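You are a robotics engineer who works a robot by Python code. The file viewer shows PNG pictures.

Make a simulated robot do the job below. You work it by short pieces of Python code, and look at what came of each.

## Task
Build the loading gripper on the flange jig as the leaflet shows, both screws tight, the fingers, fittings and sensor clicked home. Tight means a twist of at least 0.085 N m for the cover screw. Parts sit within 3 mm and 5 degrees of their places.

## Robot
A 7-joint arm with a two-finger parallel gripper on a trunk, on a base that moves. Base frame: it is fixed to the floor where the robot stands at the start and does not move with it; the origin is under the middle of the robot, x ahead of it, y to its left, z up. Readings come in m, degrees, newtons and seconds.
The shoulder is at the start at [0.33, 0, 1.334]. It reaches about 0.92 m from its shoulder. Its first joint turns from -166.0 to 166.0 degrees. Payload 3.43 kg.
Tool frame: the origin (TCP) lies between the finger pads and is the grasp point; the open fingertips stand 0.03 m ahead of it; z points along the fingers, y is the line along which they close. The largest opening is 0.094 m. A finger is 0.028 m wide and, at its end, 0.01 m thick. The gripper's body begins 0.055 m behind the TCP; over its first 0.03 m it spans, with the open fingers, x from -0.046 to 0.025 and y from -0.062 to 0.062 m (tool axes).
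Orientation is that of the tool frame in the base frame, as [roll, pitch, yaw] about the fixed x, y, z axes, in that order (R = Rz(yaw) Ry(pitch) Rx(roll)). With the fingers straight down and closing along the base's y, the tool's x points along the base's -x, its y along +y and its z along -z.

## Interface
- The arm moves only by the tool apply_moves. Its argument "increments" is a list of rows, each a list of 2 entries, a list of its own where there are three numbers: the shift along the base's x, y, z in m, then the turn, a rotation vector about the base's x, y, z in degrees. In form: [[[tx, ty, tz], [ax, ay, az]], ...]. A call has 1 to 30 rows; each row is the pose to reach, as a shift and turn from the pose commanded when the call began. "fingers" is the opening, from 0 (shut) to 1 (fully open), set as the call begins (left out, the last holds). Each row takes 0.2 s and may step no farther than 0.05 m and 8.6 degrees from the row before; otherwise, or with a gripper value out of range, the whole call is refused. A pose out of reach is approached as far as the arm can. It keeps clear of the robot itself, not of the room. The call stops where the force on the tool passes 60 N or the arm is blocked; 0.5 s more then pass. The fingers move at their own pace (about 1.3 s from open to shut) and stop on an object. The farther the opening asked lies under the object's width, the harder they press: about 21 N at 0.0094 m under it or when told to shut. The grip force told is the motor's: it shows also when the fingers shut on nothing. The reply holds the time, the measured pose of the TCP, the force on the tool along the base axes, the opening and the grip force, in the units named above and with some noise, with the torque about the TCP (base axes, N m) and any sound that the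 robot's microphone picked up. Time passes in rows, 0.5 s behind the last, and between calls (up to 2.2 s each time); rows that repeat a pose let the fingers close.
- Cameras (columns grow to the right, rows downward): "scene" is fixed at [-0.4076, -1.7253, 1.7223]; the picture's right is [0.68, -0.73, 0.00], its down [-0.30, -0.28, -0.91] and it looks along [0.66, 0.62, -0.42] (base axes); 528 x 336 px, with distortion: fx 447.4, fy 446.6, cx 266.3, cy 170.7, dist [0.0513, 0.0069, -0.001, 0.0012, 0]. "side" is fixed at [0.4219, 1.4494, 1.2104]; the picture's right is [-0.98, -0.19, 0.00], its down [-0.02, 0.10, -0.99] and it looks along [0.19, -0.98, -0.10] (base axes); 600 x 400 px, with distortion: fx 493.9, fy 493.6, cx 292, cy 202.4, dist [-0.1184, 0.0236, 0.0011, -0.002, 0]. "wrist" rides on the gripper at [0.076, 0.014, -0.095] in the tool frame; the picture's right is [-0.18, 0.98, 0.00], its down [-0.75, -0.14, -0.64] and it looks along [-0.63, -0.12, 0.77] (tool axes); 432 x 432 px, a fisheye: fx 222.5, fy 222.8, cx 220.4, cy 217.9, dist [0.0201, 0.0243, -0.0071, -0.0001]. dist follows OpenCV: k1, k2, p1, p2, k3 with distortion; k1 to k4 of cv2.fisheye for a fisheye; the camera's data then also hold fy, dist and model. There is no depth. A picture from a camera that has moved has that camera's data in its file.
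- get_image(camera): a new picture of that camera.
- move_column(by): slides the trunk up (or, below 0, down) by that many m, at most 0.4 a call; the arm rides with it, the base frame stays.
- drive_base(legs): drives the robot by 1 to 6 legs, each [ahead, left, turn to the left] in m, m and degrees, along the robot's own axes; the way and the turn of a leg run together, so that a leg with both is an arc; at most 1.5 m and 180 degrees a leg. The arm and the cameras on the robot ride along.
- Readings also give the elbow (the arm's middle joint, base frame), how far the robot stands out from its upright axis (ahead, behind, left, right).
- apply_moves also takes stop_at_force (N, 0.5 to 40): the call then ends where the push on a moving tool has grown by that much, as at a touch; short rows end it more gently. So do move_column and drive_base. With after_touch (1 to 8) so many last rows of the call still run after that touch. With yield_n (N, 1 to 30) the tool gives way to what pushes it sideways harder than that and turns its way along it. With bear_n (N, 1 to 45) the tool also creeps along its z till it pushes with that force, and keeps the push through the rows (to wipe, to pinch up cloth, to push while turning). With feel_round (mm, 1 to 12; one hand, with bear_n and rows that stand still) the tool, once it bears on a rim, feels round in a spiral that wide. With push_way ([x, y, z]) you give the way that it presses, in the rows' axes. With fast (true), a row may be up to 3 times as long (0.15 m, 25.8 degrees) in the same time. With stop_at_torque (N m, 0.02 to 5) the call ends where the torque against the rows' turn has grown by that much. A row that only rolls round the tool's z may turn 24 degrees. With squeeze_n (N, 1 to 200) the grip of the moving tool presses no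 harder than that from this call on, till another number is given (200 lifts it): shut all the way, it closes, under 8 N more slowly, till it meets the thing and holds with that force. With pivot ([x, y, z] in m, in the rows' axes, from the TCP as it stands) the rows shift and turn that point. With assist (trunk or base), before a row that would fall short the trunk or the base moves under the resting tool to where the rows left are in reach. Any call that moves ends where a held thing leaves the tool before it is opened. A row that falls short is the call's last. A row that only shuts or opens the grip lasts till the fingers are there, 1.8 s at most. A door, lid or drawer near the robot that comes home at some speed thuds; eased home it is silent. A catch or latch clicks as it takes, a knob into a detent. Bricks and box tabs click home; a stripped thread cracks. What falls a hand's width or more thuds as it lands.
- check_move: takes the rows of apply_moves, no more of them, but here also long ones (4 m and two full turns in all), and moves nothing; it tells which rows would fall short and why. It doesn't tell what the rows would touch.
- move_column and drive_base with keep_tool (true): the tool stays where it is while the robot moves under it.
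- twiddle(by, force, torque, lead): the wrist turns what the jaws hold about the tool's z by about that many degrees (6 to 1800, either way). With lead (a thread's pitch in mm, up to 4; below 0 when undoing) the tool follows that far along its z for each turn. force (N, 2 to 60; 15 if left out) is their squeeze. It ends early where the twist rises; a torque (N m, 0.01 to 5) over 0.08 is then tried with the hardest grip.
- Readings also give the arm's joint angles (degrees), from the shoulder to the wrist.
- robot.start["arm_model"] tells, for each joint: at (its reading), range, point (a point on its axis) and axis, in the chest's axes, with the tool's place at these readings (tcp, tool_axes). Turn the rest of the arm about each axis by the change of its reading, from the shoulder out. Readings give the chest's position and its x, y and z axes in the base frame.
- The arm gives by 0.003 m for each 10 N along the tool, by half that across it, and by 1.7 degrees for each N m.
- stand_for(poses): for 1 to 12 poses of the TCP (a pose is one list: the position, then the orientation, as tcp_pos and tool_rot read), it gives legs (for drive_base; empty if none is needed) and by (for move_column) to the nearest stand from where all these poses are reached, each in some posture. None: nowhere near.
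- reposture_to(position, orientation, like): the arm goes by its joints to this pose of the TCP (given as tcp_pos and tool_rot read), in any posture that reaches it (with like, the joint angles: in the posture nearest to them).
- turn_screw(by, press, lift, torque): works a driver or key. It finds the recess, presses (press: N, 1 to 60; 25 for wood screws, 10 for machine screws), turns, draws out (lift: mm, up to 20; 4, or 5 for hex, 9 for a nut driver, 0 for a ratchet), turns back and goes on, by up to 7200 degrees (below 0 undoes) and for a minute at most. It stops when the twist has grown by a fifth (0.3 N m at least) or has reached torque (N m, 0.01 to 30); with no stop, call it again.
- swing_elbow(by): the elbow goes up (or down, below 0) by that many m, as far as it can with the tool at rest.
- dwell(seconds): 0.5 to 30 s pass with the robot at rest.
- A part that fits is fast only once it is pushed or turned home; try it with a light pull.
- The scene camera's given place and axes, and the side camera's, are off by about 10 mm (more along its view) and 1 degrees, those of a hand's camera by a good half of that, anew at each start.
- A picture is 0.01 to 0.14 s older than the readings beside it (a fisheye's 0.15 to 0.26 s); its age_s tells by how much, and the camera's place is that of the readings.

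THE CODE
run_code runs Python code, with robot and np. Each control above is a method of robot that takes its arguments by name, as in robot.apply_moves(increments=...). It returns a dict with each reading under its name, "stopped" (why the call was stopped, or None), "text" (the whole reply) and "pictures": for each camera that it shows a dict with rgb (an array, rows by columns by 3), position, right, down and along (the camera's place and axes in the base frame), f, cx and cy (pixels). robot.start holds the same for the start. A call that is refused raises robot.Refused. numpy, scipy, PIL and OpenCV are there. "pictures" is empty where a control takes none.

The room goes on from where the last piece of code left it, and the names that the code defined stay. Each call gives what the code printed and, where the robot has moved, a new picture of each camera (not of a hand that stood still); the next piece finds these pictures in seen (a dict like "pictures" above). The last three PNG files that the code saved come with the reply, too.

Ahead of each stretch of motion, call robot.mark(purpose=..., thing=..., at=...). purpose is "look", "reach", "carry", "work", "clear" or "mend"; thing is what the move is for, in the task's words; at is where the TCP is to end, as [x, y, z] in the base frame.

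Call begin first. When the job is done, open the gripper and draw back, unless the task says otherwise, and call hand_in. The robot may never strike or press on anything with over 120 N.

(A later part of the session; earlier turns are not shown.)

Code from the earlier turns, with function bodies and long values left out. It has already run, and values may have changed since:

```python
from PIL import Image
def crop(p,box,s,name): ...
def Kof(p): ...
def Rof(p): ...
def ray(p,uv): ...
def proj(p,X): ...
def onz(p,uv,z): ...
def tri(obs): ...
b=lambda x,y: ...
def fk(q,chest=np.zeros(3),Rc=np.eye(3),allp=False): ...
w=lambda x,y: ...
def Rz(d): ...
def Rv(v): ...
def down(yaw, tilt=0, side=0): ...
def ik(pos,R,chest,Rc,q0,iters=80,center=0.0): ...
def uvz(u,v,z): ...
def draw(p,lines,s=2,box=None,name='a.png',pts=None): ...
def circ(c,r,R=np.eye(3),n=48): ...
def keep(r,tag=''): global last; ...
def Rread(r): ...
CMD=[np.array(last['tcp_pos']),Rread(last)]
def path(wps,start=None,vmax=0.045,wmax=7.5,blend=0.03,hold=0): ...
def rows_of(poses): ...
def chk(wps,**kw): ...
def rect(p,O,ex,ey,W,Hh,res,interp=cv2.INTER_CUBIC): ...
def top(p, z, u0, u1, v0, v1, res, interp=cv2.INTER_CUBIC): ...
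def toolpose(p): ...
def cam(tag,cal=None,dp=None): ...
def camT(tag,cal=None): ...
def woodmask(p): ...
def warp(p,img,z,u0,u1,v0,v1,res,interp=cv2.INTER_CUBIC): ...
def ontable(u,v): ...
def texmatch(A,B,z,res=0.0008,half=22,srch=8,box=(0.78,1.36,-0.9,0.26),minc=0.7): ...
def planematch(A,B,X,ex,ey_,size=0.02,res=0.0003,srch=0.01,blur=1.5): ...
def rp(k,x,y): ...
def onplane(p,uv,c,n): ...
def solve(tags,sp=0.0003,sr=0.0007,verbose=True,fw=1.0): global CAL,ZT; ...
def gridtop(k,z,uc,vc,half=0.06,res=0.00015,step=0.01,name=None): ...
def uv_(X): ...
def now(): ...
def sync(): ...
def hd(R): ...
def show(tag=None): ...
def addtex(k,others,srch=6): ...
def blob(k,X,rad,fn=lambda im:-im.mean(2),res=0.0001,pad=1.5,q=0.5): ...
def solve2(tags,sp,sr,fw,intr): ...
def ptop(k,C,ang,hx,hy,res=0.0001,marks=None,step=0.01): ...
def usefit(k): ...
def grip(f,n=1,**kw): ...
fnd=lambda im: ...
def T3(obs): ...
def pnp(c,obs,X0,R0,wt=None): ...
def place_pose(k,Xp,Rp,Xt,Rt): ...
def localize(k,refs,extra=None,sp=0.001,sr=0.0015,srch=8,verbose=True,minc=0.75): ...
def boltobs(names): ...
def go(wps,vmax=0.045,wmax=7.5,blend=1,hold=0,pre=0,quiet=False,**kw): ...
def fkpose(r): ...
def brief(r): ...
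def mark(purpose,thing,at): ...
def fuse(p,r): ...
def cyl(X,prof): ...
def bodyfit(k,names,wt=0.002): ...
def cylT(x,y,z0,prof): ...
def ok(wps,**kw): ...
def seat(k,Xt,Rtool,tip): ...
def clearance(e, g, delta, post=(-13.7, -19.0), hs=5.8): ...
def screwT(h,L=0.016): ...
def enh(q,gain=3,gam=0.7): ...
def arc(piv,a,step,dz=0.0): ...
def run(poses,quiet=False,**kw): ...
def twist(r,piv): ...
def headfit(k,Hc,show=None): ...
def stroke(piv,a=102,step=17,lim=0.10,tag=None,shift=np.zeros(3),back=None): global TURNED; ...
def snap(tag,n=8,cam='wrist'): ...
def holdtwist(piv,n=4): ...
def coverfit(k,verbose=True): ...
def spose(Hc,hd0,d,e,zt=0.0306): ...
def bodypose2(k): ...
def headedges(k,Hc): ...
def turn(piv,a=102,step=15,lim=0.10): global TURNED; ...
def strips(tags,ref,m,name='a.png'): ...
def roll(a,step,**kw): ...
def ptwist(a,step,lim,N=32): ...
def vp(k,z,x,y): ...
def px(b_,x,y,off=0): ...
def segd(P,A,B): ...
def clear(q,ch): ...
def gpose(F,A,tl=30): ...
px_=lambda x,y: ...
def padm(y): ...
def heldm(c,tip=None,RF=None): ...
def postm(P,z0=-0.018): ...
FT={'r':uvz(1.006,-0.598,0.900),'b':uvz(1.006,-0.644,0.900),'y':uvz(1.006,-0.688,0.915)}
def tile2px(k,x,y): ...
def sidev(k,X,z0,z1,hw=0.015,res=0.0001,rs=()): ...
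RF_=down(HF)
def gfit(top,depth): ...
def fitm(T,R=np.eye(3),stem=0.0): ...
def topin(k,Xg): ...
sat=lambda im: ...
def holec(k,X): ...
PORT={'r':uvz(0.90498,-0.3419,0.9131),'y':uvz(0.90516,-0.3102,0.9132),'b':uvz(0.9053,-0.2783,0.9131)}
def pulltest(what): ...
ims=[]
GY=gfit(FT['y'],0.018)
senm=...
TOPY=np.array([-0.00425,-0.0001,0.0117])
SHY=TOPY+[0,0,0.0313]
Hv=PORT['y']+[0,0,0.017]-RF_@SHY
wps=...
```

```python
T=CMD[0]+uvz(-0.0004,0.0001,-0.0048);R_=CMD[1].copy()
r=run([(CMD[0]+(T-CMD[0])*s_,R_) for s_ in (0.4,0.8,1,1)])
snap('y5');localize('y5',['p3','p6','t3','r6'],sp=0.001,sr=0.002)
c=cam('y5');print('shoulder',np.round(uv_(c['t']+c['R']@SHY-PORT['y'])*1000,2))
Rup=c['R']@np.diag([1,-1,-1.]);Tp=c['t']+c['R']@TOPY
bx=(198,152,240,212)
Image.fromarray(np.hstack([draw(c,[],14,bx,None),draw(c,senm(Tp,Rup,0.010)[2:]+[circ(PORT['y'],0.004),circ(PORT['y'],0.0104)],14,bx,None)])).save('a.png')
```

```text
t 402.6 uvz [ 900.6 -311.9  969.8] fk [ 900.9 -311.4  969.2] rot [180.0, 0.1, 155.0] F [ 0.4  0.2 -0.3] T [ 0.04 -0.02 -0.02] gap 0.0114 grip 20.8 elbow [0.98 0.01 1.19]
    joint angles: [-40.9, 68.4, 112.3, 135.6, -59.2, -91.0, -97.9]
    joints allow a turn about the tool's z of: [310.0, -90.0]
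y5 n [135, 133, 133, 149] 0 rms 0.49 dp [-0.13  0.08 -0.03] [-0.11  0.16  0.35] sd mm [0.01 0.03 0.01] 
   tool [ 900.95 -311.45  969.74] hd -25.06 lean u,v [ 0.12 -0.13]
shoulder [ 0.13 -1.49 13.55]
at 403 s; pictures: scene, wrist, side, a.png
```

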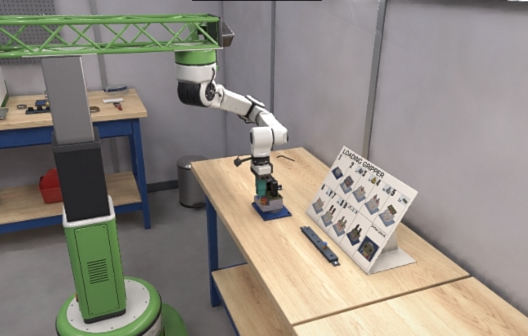

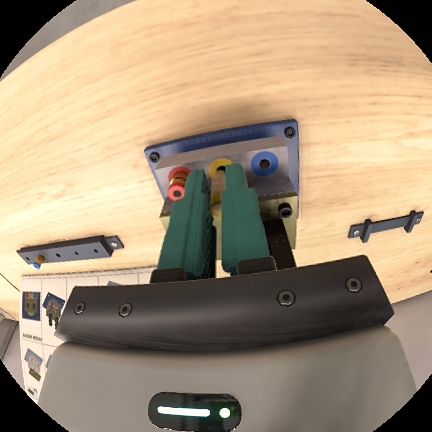

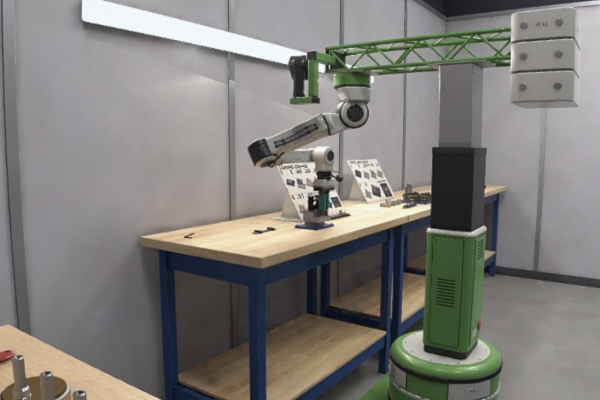

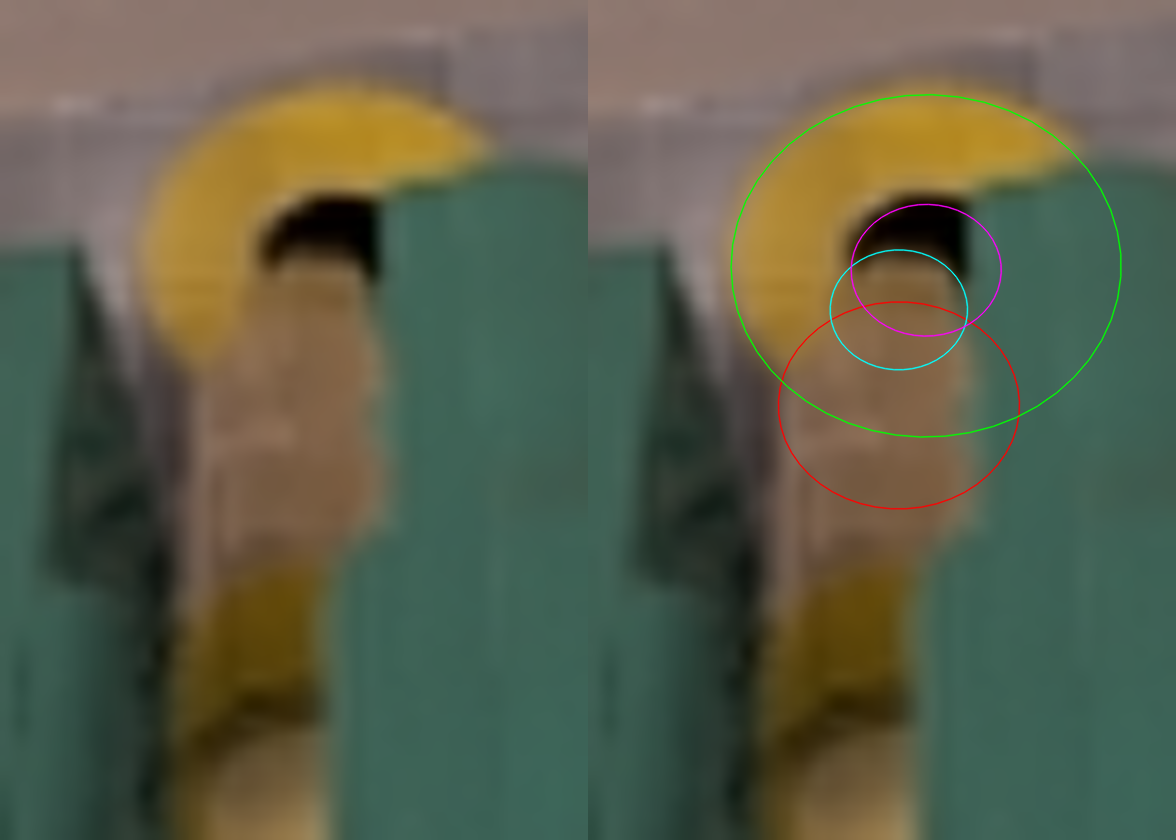

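```python
T=CMD[0]+uvz(-0.0003,0.0012,-0.0012);R_=CMD[1].copy()
r=run([(CMD[0]+(T-CMD[0])*s_,R_) for s_ in (0.6,1,1,1)])
snap('y6');localize('y6',['p3','p6','t3','r6'],sp=0.001,sr=0.002)
c=cam('y6');off=uv_(c['t']+c['R']@SHY-PORT['y']);print('shoulder',np.round(off*1000,2))
if abs(off[0]+0.0002)<0.0006 and abs(off[1]+0.0001)<0.0006:
    T=CMD[0].copy();mark('work','push the yellow sensor home',T-[0,0,off[2]])
    n=int(round((off[2]-0.005)/0.0012))
    r=run([(T-[0,0,0.0012*i],R_) for i in range(1,n+1)],stop_at_force=5)
    snap('y7');localize('y7',['p3','p6','t3','r6'],sp=0.001,sr=0.002)
    c=cam('y7');print('shoulder',np.round(uv_(c['t']+c['R']@SHY-PORT['y'])*1000,2))
Rup=c['R']@np.diag([1,-1,-1.]);Tp=c['t']+c['R']@TOPY
bx=(198,158,240,218)
Image.fromarray(np.hstack([draw(c,[],14,bx,None),draw(c,senm(Tp,Rup,0.010)+[circ(PORT['y'],0.004)],14,bx,None)])).save('a.png')
```

```text
t 403.5 uvz [ 900.5 -309.2  967.4] fk [ 899.8 -309.4  967.5] rot [180.0, 0.1, 155.0] F [0.  1.1 0.3] T [-0.01 -0.03  0.02] gap 0.0114 grip 21.5 elbow [0.98 0.01 1.19]
    mean force: [0.17, 0.16, -0.17]
    joint angles: [-41.4, 68.4, 112.8, 135.8, -58.8, -90.7, -97.7]
    joints allow a turn about the tool's z of: [310.0, -90.0]
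y6 n [131, 130, 136, 140] 0 rms 0.5 dp [-0.07  0.07 -0.02] [0.   0.57 0.59] sd mm [0.01 0.03 0.01] 
   tool [ 899.86 -308.98  967.83] hd -25.07 lean u,v [ 0.13 -0.14]
shoulder [-0.95  0.97 11.64]
at 404 s; pictures: scene, wrist, side, a.png
```

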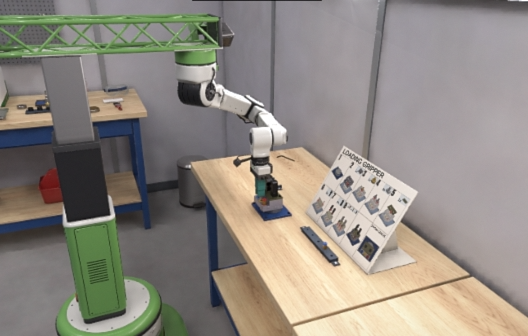

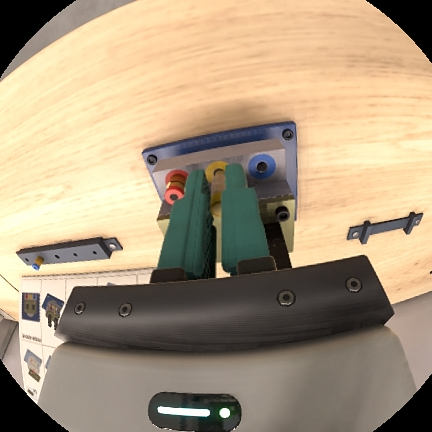

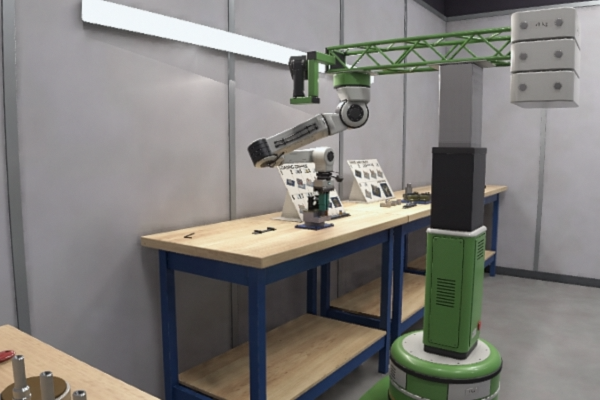

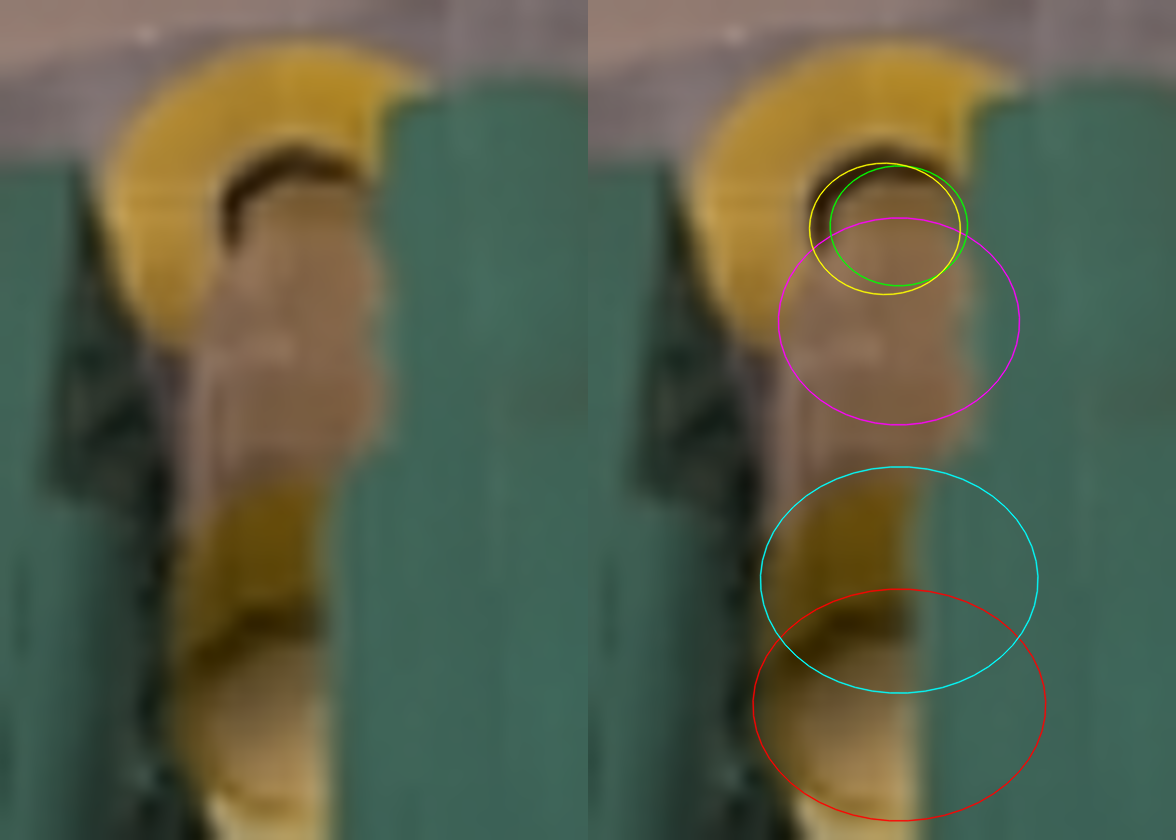

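```python
T=CMD[0]+uvz(0.0003,-0.0008,0);R_=CMD[1].copy()
mark('work','push the yellow sensor home',T-[0,0,0.012])
r=run([(T,R_),(T-[0,0,0.0005],R_)]+[(T-[0,0,0.0005+0.0011*i],R_) for i in range(1,7)],stop_at_force=5)
snap('y7');localize('y7',['p3','p6','t3','r6'],sp=0.001,sr=0.002)
c=cam('y7');print('shoulder',np.round(uv_(c['t']+c['R']@SHY-PORT['y'])*1000,2))
Rup=c['R']@np.diag([1,-1,-1.]);Tp=c['t']+c['R']@TOPY
bx=(198,158,240,218)
Image.fromarray(np.hstack([draw(c,[],14,bx,None),draw(c,senm(Tp,Rup,0.010)+[circ(PORT['y'],0.004)],14,bx,None)])).save('a.png')
```

```text
t 405.2 uvz [ 899.6 -311.3  966.4] fk [ 900.1 -311.1  965.9] rot [180.0, 0.1, 155.0] F [-0.2 -0.1  1.2] T [-0.01  0.    0.01] gap 0.0114 grip 20.9 elbow [0.98 0.01 1.19]
    joint angles: [-41.1, 68.1, 112.8, 135.4, -58.7, -90.8, -97.6]
    joints allow a turn about the tool's z of: [310.0, -90.0]
    stopped in row 6: the force on the tool changed by as much as was asked; the commanded pose now lies on the row's line, as far along as the tool got
y7 n [130, 129, 132, 141] 0 rms 0.47 dp [-0.09  0.13  0.02] [ 0.6  -0.28  0.36] sd mm [0.01 0.03 0.01] 
   tool [ 900.56 -311.2   966.42] hd -25.07 lean u,v [ 0.09 -0.15]
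shoulder [-0.28 -1.26 10.22]
at 405 s; pictures: scene, wrist, side, a.png
```

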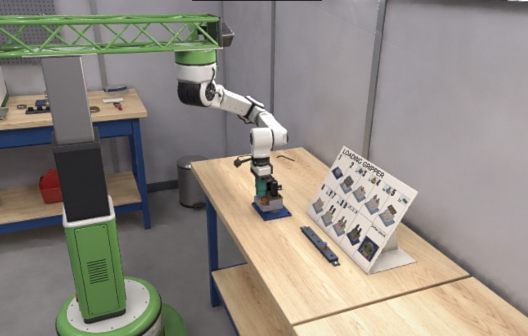

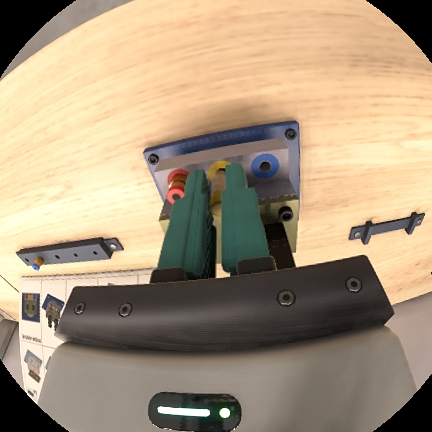

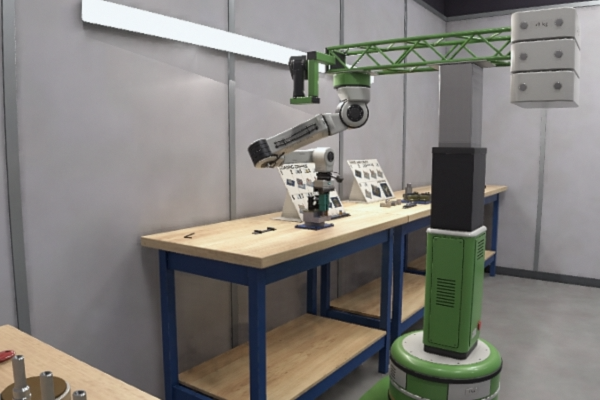

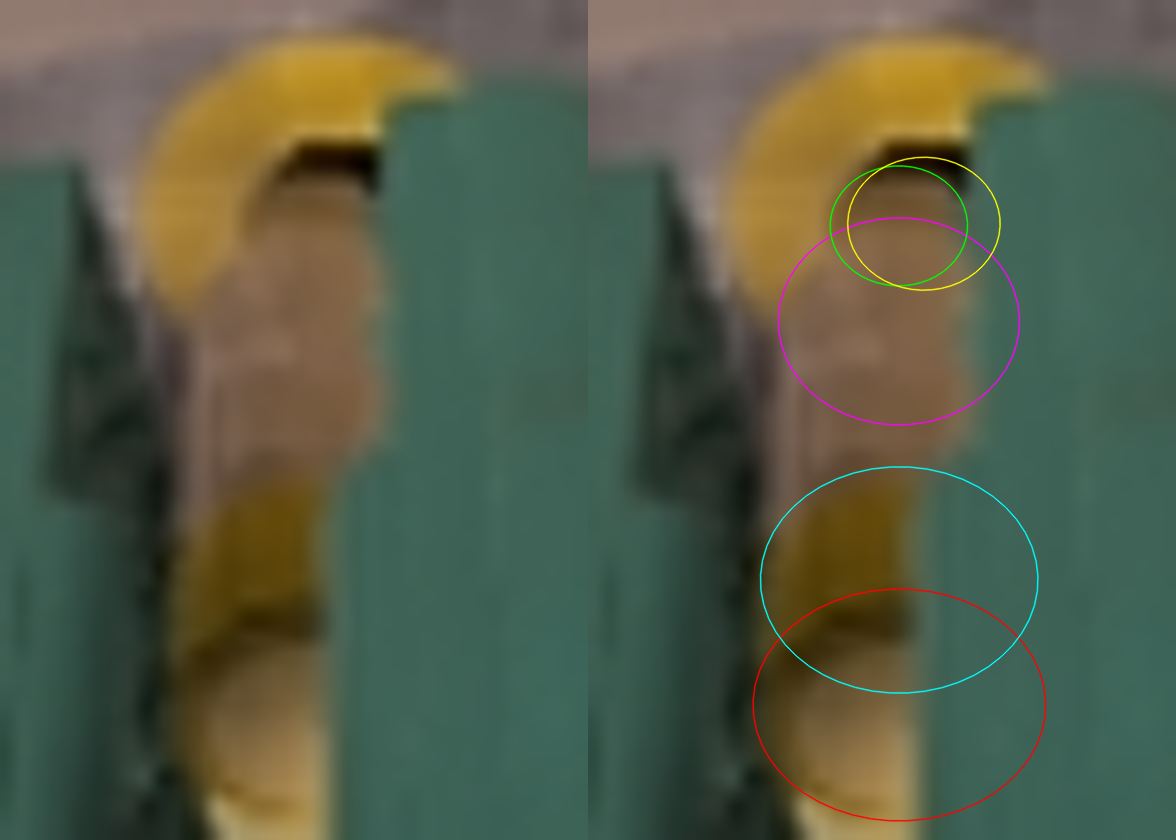

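```python
T=CMD[0].copy();R_=CMD[1].copy()
ps=[(T+uvz(-0.0007*s_,0.0011*s_,-z_),R_) for s_,z_ in ((0.2,0.0003),(0.45,0.0005),(0.7,0.0007),(0.9,0.0009),(1,0.0012),(1,0.0017),(1,0.0025),(1,0.0035),(1,0.0045))]
r=run(ps,stop_at_force=6)
snap('y8');localize('y8',['p3','p6','t3','r6'],sp=0.001,sr=0.002)
c=cam('y8');print('shoulder',np.round(uv_(c['t']+c['R']@SHY-PORT['y'])*1000,2))
Rup=c['R']@np.diag([1,-1,-1.]);Tp=c['t']+c['R']@TOPY
bx=(198,158,240,218)
Image.fromarray(np.hstack([draw(c,[],14,bx,None),draw(c,senm(Tp,Rup,0.010)+[circ(PORT['y'],0.004)],14,bx,None)])).save('a.png')
```

```text
t 407.4 uvz [ 899.4 -310.8  961.1] fk [ 899.4 -310.1  962. ] rot [180.0, 0.2, 155.0] F [0.  0.2 0.4] T [0.02 0.02 0.01] gap 0.0114 grip 21.2 elbow [0.98 0.01 1.19]
    joint angles: [-41.5, 67.9, 113.5, 135.3, -58.0, -90.4, -97.4]
    joints allow a turn about the tool's z of: [310.0, -100.0]
y8 n [129, 128, 130, 140] 0 rms 0.52 dp [-0.08  0.02  0.02] [0.72 0.38 0.95] sd mm [0.01 0.03 0.01] 
   tool [ 899.78 -309.7   962.58] hd -25.04 lean u,v [ 0.23 -0.16]
shoulder [-0.97  0.25  6.4 ]
at 407 s; pictures: scene, wrist, side, a.png
```

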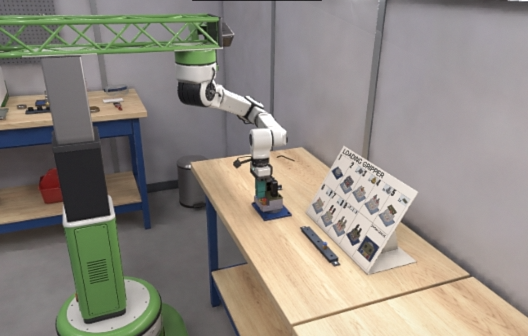

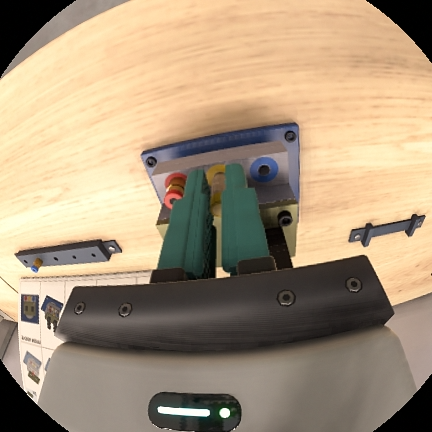

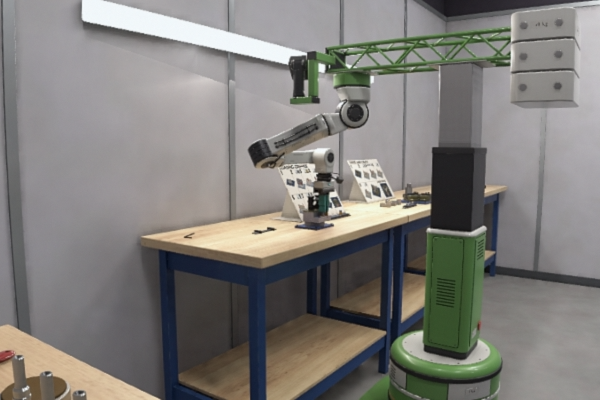

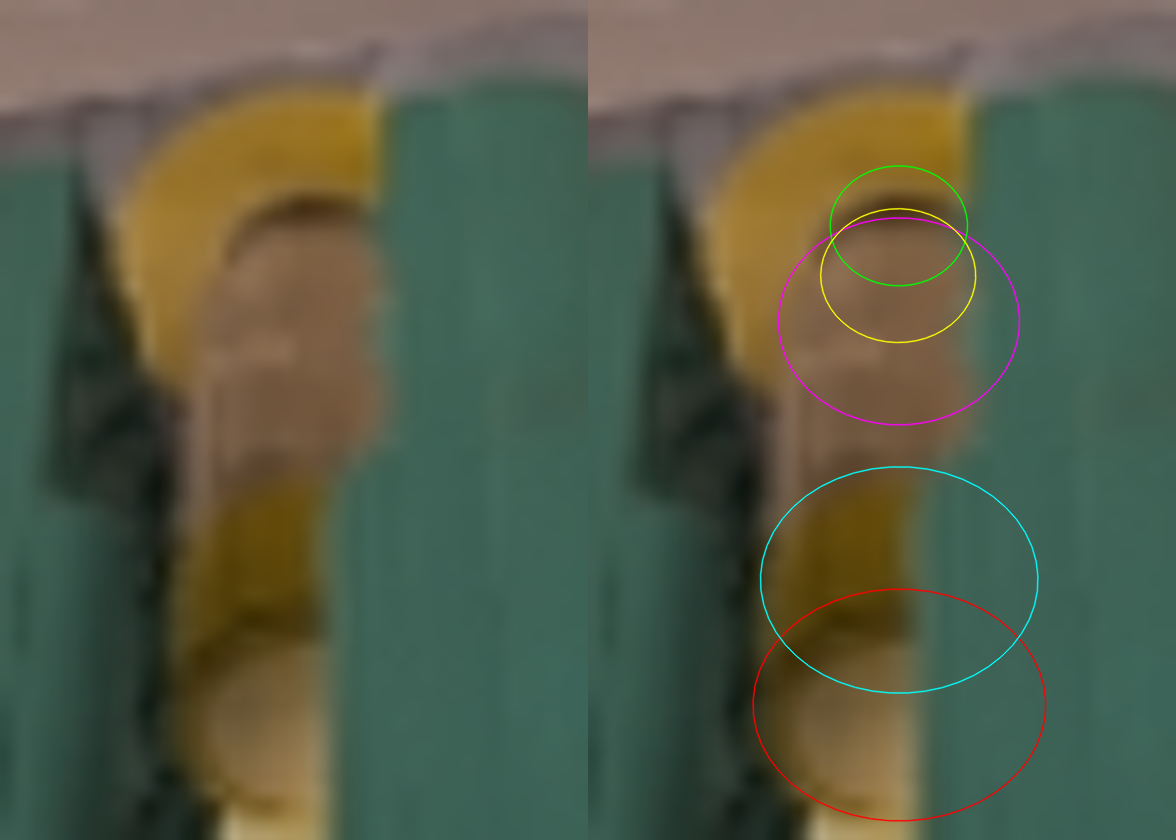

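```python
T=CMD[0].copy();R_=CMD[1].copy()
r=run([(T-[0,0,0.001*i],R_) for i in range(1,14)],stop_at_force=13)
snap('y9');localize('y9',['p3','p6','t3','r6'],sp=0.001,sr=0.002)
c=cam('y9');print('shoulder',np.round(uv_(c['t']+c['R']@SHY-PORT['y'])*1000,2))
Rup=c['R']@np.diag([1,-1,-1.]);Tp=c['t']+c['R']@TOPY
bx=(198,160,240,220)
Image.fromarray(np.hstack([draw(enh(c,1.4,0.8),[],14,bx,None),draw(enh(c,1.4,0.8),senm(Tp,Rup)+[circ(PORT['y'],0.006)],14,bx,None)])).save('a.png')
```

```text
t 410.4 uvz [ 900.2 -310.4  955.4] fk [ 900.  -309.4  955.1] rot [180.0, 0.2, 155.0] F [-0.3  0.9  1.2] T [-0.02 -0.03  0.04] gap 0.0114 grip 21.6 elbow [0.98 0.01 1.18]
    joint angles: [-41.8, 67.5, 114.4, 134.6, -57.1, -89.9, -96.9]
    joints allow a turn about the tool's z of: [310.0, -100.0]
    heard: snap
    stopped in row 13: the force on the tool changed by as much as was asked; the commanded pose now lies on the row's line, as far along as the tool got
y9 n [121, 120, 125, 135] 0 rms 0.46 dp [-0.11  0.11  0.01] [-0.05  0.13  0.45] sd mm [0.01 0.03 0.01] 
   tool [ 900.21 -309.86  955.49] hd -25.06 lean u,v [ 0.19 -0.15]
shoulder [-0.56  0.09 -0.69]
at 410 s; pictures: scene, wrist, side, a.png
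```

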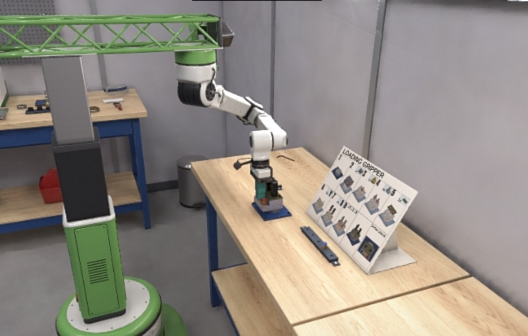

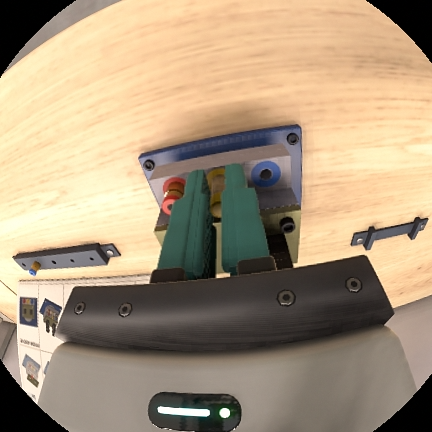

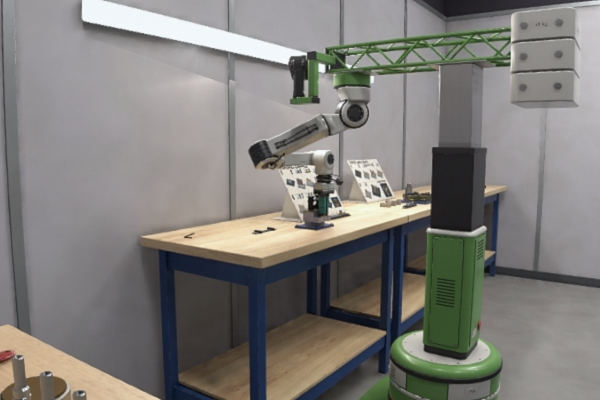

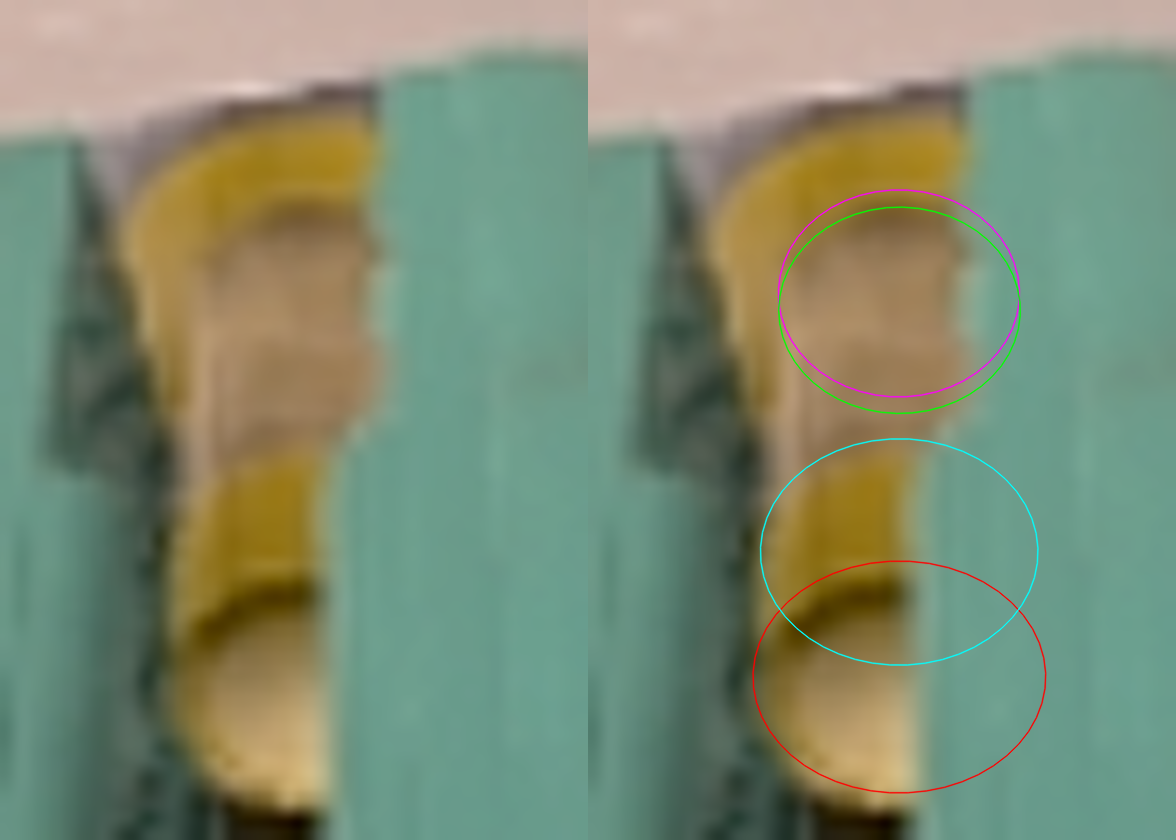

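```python
held=pulltest('yellow sensor');print(held)
if held:
    snap('y10');localize('y10',['p3','p6','t3','r6'],sp=0.001,sr=0.002);usefit('y10')
    GB=gfit(FT['b'],0.0115);Hv=GB+[0,0,0.030]
    wps=[(CMD[0]+uvz(-0.001,0,0.036),RF_,0.015),(uvz(0.895,-0.375,1.002),RF_),(uvz(0.95,-0.54,0.99),RF_),(Hv+[0,0,0.016],RF_),(Hv,RF_,0.010)]
    print(np.round([uv_(P+R@[0,0,0.03]) for P,R in path(wps)][:8],4))
    if ok(wps):
        mark('clear','yellow sensor',wps[0][0]);grip(0.215)
        mark('reach','blue fitting',GB)
        r=go(wps,hold=1)
        snap('u1');localize('u1',['t1','t2','r1','r2','y1'],sp=0.0008,sr=0.002)
        c=cam('u1');X=topin('u1',FT['b']);print('blue',np.round(uv_(X-FT['b'])*1000,2),'in tool',np.round(c['R'].T@(FT['b']-c['t'])*1000,2))
        draw(c,fitm(FT['b']),8,(180,130,280,220),'a.png')
```

```text
t 411.9 uvz [ 900.1 -310.3  955.4] fk [ 899.9 -310.   954.9] rot [-179.9, 0.2, 155.0] F [ 0.3 -0.2 -0.3] T [-0.01 -0.08  0.  ] gap 0.0114 grip 21.3 elbow [0.97 0.01 1.18]
    joint angles: [-41.8, 67.4, 114.4, 134.6, -57.0, -89.9, -96.9]
    joints allow a turn about the tool's z of: [310.0, -100.0]
    stopped in row 5: the force on the tool changed by as much as was asked; the commanded pose now lies on the row's line, as far along as the tool got
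rose mm 0.0
True
y10 n [123, 122, 125, 138] 0 rms 0.46 dp [-0.03  0.12  0.02] [0.14 0.34 0.52] sd mm [0.01 0.03 0.01] 
   tool [ 900.22 -309.84  955.5 ] hd -25.05 lean u,v [ 0.15 -0.14]
[[ 0.9001 -0.3099  0.9305]
 [ 0.8998 -0.3099  0.9434]
 [ 0.8991 -0.3138  0.9571]
 [ 0.8972 -0.3414  0.9666]
 [ 0.8996 -0.3832  0.9703]
 [ 0.9114 -0.4242  0.9684]
 [ 0.925  -0.465   0.9655]
 [ 0.9386 -0.5057  0.9625]]
t 412.6 uvz [ 900.2 -309.1  954.6] fk [ 899.5 -309.3  954.8] rot [-179.9, 0.2, 155.0] F [ 0.3 -0.5 -0.4] T [-0.01  0.   -0.01] gap 0.0203 grip 0.1 elbow [0.97 0.01 1.18]
    mean force: [0.15, -0.39, 0.49]
    joint angles: [-41.9, 67.4, 114.5, 134.7, -56.9, -89.9, -96.9]
    joints allow a turn about the tool's z of: [310.0, -100.0]
t 415.8 uvz [1001.  -641.1  944.4] fk [ 999.7 -642.3  944.1] rot [179.9, -0.3, 155.5] F [0.2 0.4 0.9] T [0.02 0.02 0.01] gap 0.0203 grip 0.0 elbow [ 1.02 -0.31  1.18]
    joint angles: [15.6, 64.2, 84.2, 72.8, -64.0, -87.7, -87.3]
    joints allow a turn about the tool's z of: [260.0, -90.0]
u1 n [25, 34, 44, 36, 38] 0 rms 0.49 dp [ 0.1   0.06 -0.08] [-0.16  0.62  0.3 ] sd mm [0.11 0.07 0.09] 
   tool [ 999.47 -641.29  944.49] hd -24.58 lean u,v [-0.38  0.16]
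blue [-0.15  0.02  0.  ] in tool [-6.53 -0.59 48.82]
at 416 s; pictures: scene, wrist, side, a.png
```

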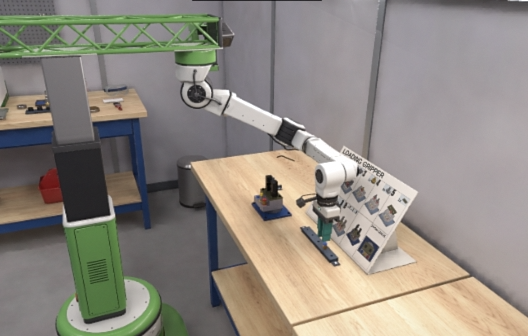

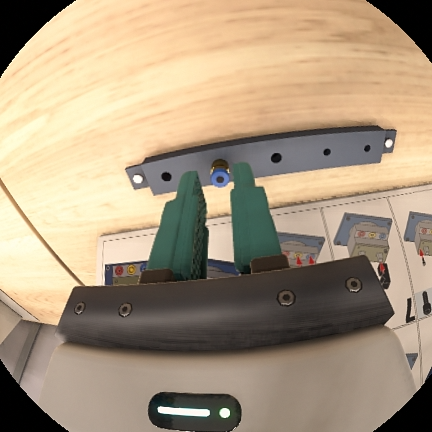

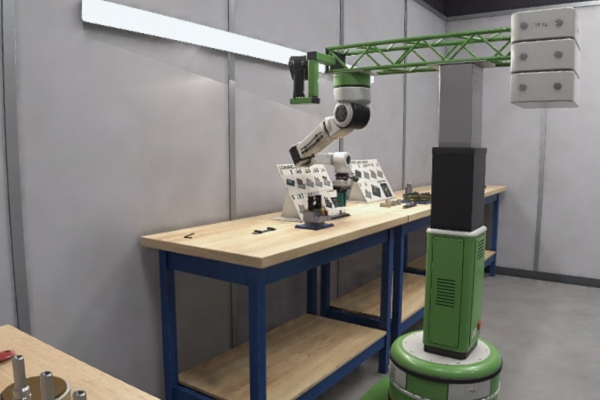

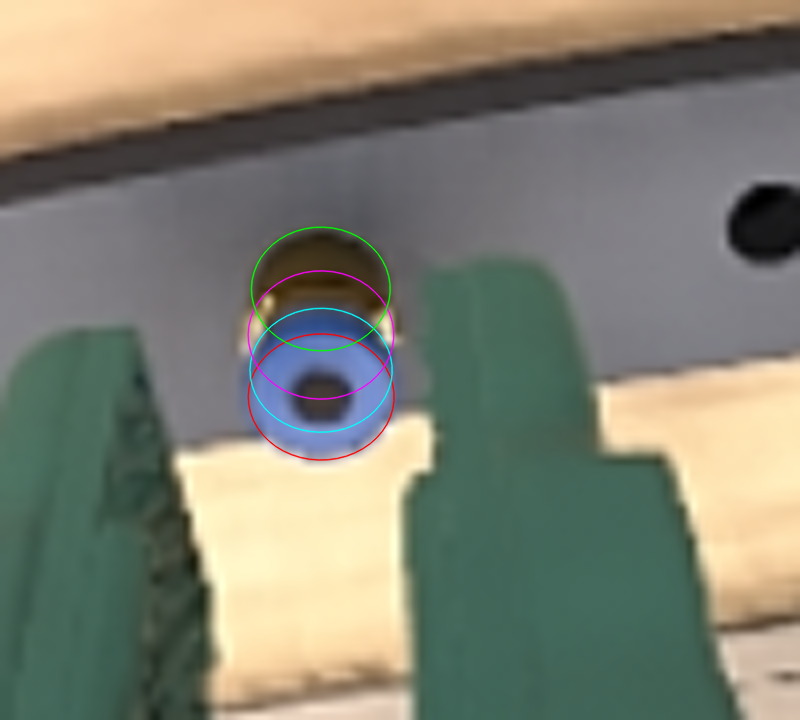

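```python
T=CMD[0]+uvz(0.0008,-0.0002,-0.0303)
r=go([(T,RF_,0.012)],hold=1)
snap('u2');localize('u2',['t2','r1','r2','y2','u1'],sp=0.0008,sr=0.002)
c=cam('u2');X=topin('u2',FT['b']);tt=c['R'].T@(X-c['t']);print('blue',np.round(uv_(X-FT['b'])*1000,2),'top in tool',np.round(tt*1000,2))
if abs(tt[1])<0.002 and -0.007<tt[0]<-0.003:
    usefit('u2');T=CMD[0]+CMD[1]@[0,(tt[1]+0.0001)*0.6,0]
    r=run([(T,CMD[1].copy())]*5,fingers=0.0)
    snap('u3');localize('u3',['t2','r1','r2','y2','u1','u2'],sp=0.0008,sr=0.002)
    c=cam('u3');tt=c['R'].T@(X-c['t']);print('top in tool',np.round(tt*1000,2))
XB=X
bx=(198,160,240,225)
Image.fromarray(np.hstack([draw(enh(cam('u2'),1.4,0.8),fitm(X),11,bx,None),draw(enh(c,1.4,0.8),[],11,bx,None),draw(enh(c,1.4,0.8),fitm(X),11,bx,None)])).save('a.png')
```

```text
t 417.0 uvz [1001.1 -641.5  913.5] fk [1001.6 -643.   914.7] rot [179.9, -0.4, 155.5] F [-0.5 -0.4  0.2] T [-0.   -0.01 -0.02] gap 0.0203 grip 0.1 elbow [ 1.01 -0.32  1.17]
    joint angles: [16.3, 62.8, 86.0, 69.5, -63.4, -84.2, -85.8]
    joints allow a turn about the tool's z of: [260.0, -90.0]
u2 n [24, 33, 28, 26, 33] 0 rms 0.42 dp [ 0.01  0.03 -0.06] [0.85 0.81 1.24] sd mm [0.08 0.05 0.09] 
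   tool [1001.63 -641.25  915.45] hd -24.61 lean u,v [-0.32  0.04]
blue [-0.16  0.07  0.  ] top in tool [-4.   -0.44 19.8 ]
t 418.6 uvz [1002.7 -642.1  914.4] fk [1002.2 -642.3  914.2] rot [-179.8, -0.3, 155.4] F [-1.  -1.2  1.1] T [-0.09  0.05  0.  ] gap 0.0124 grip 20.9 elbow [ 1.01 -0.31  1.17]
    mean force: [-1.49, -0.94, 1.71]
    joint angles: [16.1, 62.7, 86.0, 69.6, -63.3, -84.1, -85.7]
    joints allow a turn about the tool's z of: [260.0, -90.0]
u3 n [25, 32, 27, 43, 37, 33] 0 rms 0.38 dp [ 0.01  0.05 -0.06] [ 0.28  1.03 -0.54] sd mm [0.06 0.04 0.08] 
   tool [1001.94 -640.96  913.6 ] hd -24.62 lean u,v [-0.34 -0.09]
top in tool [-3.69 -0.68 17.96]
at 419 s; pictures: scene, wrist, side, a.png
```

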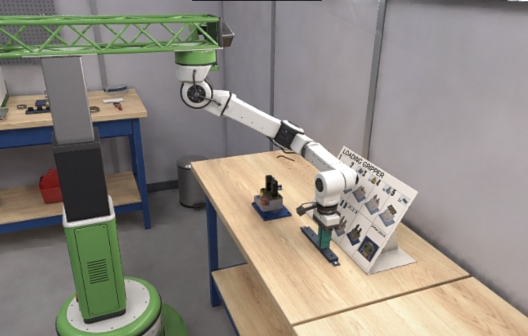

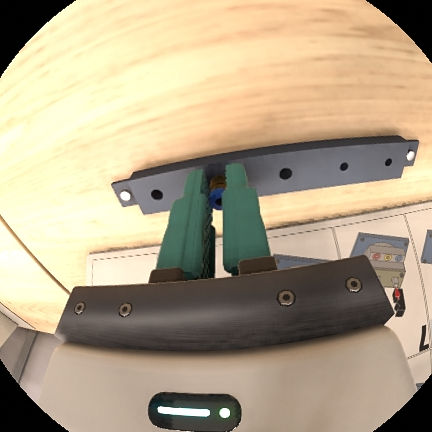

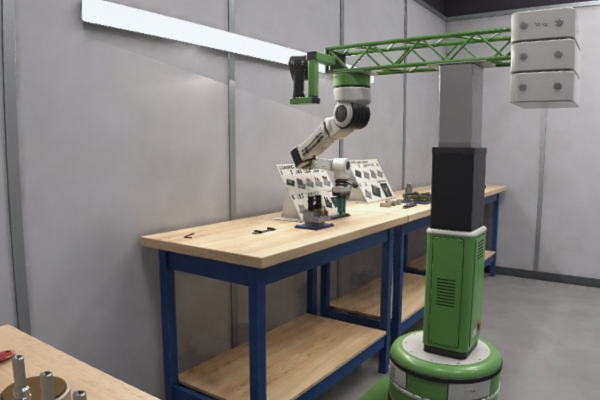

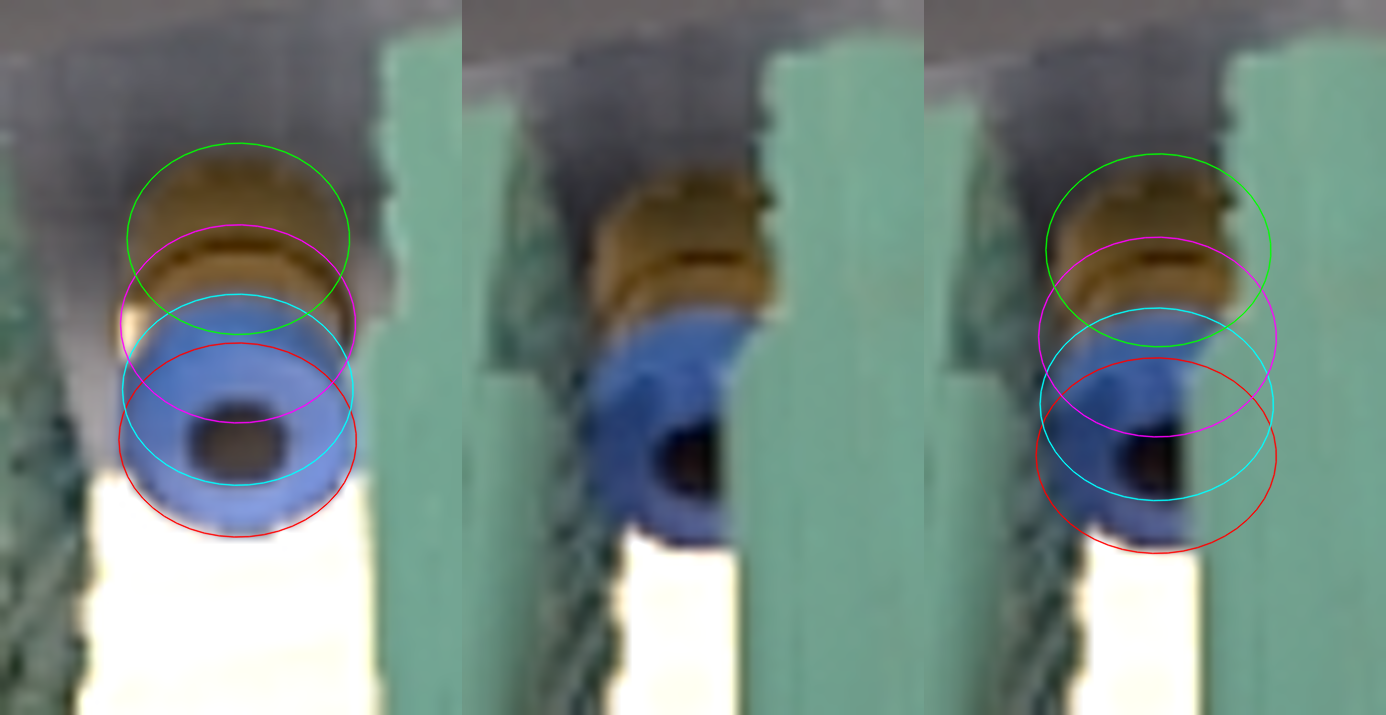

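```python
usefit('u3');c=cam('u3')
TOPB=np.array([-0.0037,-0.0001,0.01796]);SHB=TOPB+[0,0,0.022]
PBt=PORT['b']+uvz(-0.0004,0,0)
Hv=PBt+[0,0,0.0145]-RF_@SHB
wps=[(CMD[0]+uvz(-0.0003,-0.0003,0.018),CMD[1].copy(),0.008),(CMD[0]+[0,0,0.05],CMD[1].copy(),0.025),(uvz(0.94,-0.50,1.005),RF_),(uvz(0.897,-0.35,1.014),RF_),(Hv+uvz(-0.001,-0.002,0.042),RF_,0.03),(Hv+[0,0,0.012],RF_,0.014),(Hv,RF_,0.005)]
print(len(path(wps)));print(np.round([uv_(P+R@(SHB+[0,0,0.010])) for P,R in path(wps)][-12:],4))
if ok(wps):
    mark('carry','blue fitting into the blue port',Hv-[0,0,0.015])
    r=go(wps,hold=1)
    snap('u4');localize('u4',['p3','p6','t3','r6','y6'],sp=0.001,sr=0.002)
    c=cam('u4');print('shoulder',np.round(uv_(c['t']+c['R']@SHB-PBt)*1000,2))
    Rup=c['R']@np.diag([1,-1,-1.]);Tp=c['t']+c['R']@TOPB
    bx=(198,152,240,212)
    Image.fromarray(np.hstack([draw(c,[],14,bx,None),draw(c,fitm(Tp,Rup,0.010)+[circ(PBt,0.004),circ(PBt,0.0104)],14,bx,None)])).save('a.png')
```

```text
19
[[ 0.9425 -0.4933  0.9542]
 [ 0.9295 -0.4507  0.958 ]
 [ 0.9172 -0.4077  0.9606]
 [ 0.9058 -0.3656  0.9629]
 [ 0.9017 -0.3305  0.9628]
 [ 0.903  -0.3008  0.9608]
 [ 0.904  -0.2821  0.9543]
 [ 0.9045 -0.2791  0.9413]
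 [ 0.9048 -0.2784  0.93  ]
 [ 0.9049 -0.2783  0.9238]
 [ 0.9049 -0.2783  0.9193]
 [ 0.9049 -0.2783  0.9176]]
t 422.8 uvz [ 901.4 -279.5  966.6] fk [ 900.6 -280.5  967.4] rot [179.6, 0.2, 155.0] F [ 0.2  0.4 -0.5] T [ 0.   -0.01 -0.02] gap 0.0124 grip 20.9 elbow [0.96 0.04 1.21]
    joint angles: [-46.6, 71.7, 115.4, 137.6, -59.1, -87.9, -95.0]
    joints allow a turn about the tool's z of: [310.0, -100.0]
u4 n [117, 117, 155, 120, 164] 0 rms 0.48 dp [-0.08  0.16 -0.01] [0.84 0.52 1.21] sd mm [0.01 0.02 0.01] 
   tool [ 901.48 -279.3   968.39] hd -25.01 lean u,v [0.03 0.2 ]
shoulder [ 0.3  -0.99 15.33]
at 423 s; pictures: scene, wrist, side, a.png
```

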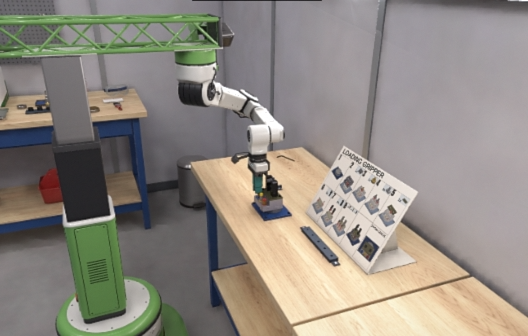

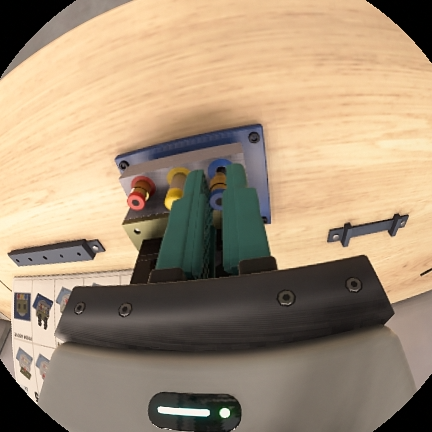

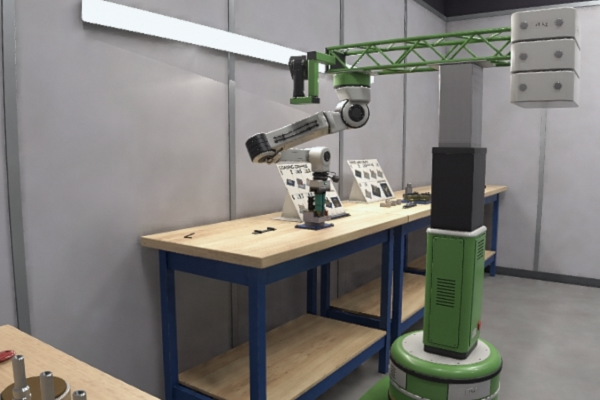

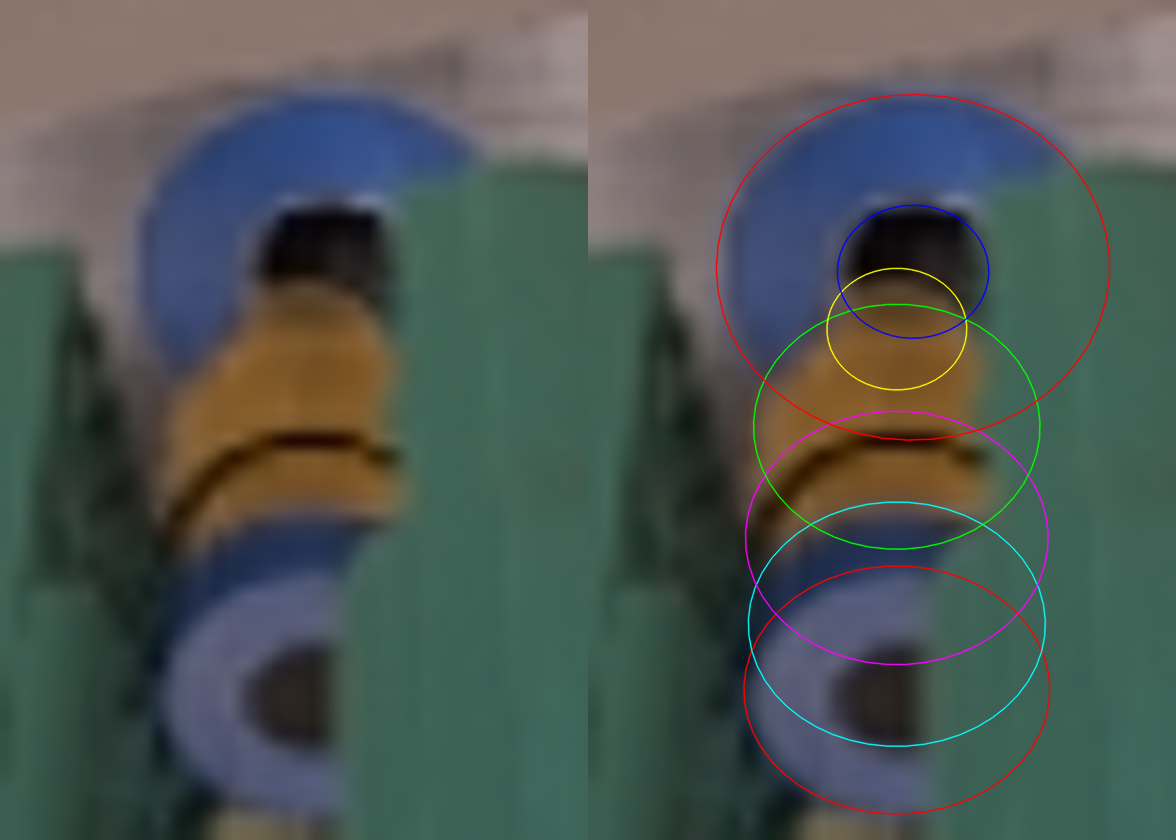

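```python
T=CMD[0]+uvz(-0.0005,0.0005,0);R_=CMD[1].copy()
mark('work','push the blue fitting home',T-[0,0,0.015])
r=run([(T-[0,0,z_/1000],R_) for z_ in (1,2.5,3.7,4.5,5.3,6.1,7,8,9,10)],stop_at_force=4)
snap('u5');localize('u5',['p3','p6','t3','r6','y6'],sp=0.001,sr=0.002)
c=cam('u5');print('shoulder',np.round(uv_(c['t']+c['R']@SHB-PBt)*1000,2))
Rup=c['R']@np.diag([1,-1,-1.]);Tp=c['t']+c['R']@TOPB
bx=(198,152,240,212)
Image.fromarray(np.hstack([draw(c,[],14,bx,None),draw(c,fitm(Tp,Rup,0.010)+[circ(PBt,0.004),circ(PBt,0.0104)],14,bx,None)])).save('a.png')
```

```text
t 424.7 uvz [ 900.5 -280.3  963.2] fk [ 900.5 -280.1  962.7] rot [179.6, 0.1, 155.0] F [-0.4  0.4  1.2] T [0.   0.   0.02] gap 0.0124 grip 21.0 elbow [0.96 0.05 1.21]
    joint angles: [-46.8, 71.4, 116.1, 137.2, -58.4, -87.5, -94.7]
    joints allow a turn about the tool's z of: [310.0, -100.0]
    stopped in row 7: the force on the tool changed by as much as was asked; the commanded pose now lies on the row's line, as far along as the tool got
u5 n [111, 112, 148, 117, 156] 0 rms 0.49 dp [-0.09  0.1  -0.03] [0.3  0.61 0.77] sd mm [0.01 0.03 0.01] 
   tool [ 900.55 -279.38  963.35] hd -25.02 lean u,v [0.04 0.19]
shoulder [-0.62 -1.08 10.29]
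at 425 s; pictures: scene, wrist, side, a.png
```

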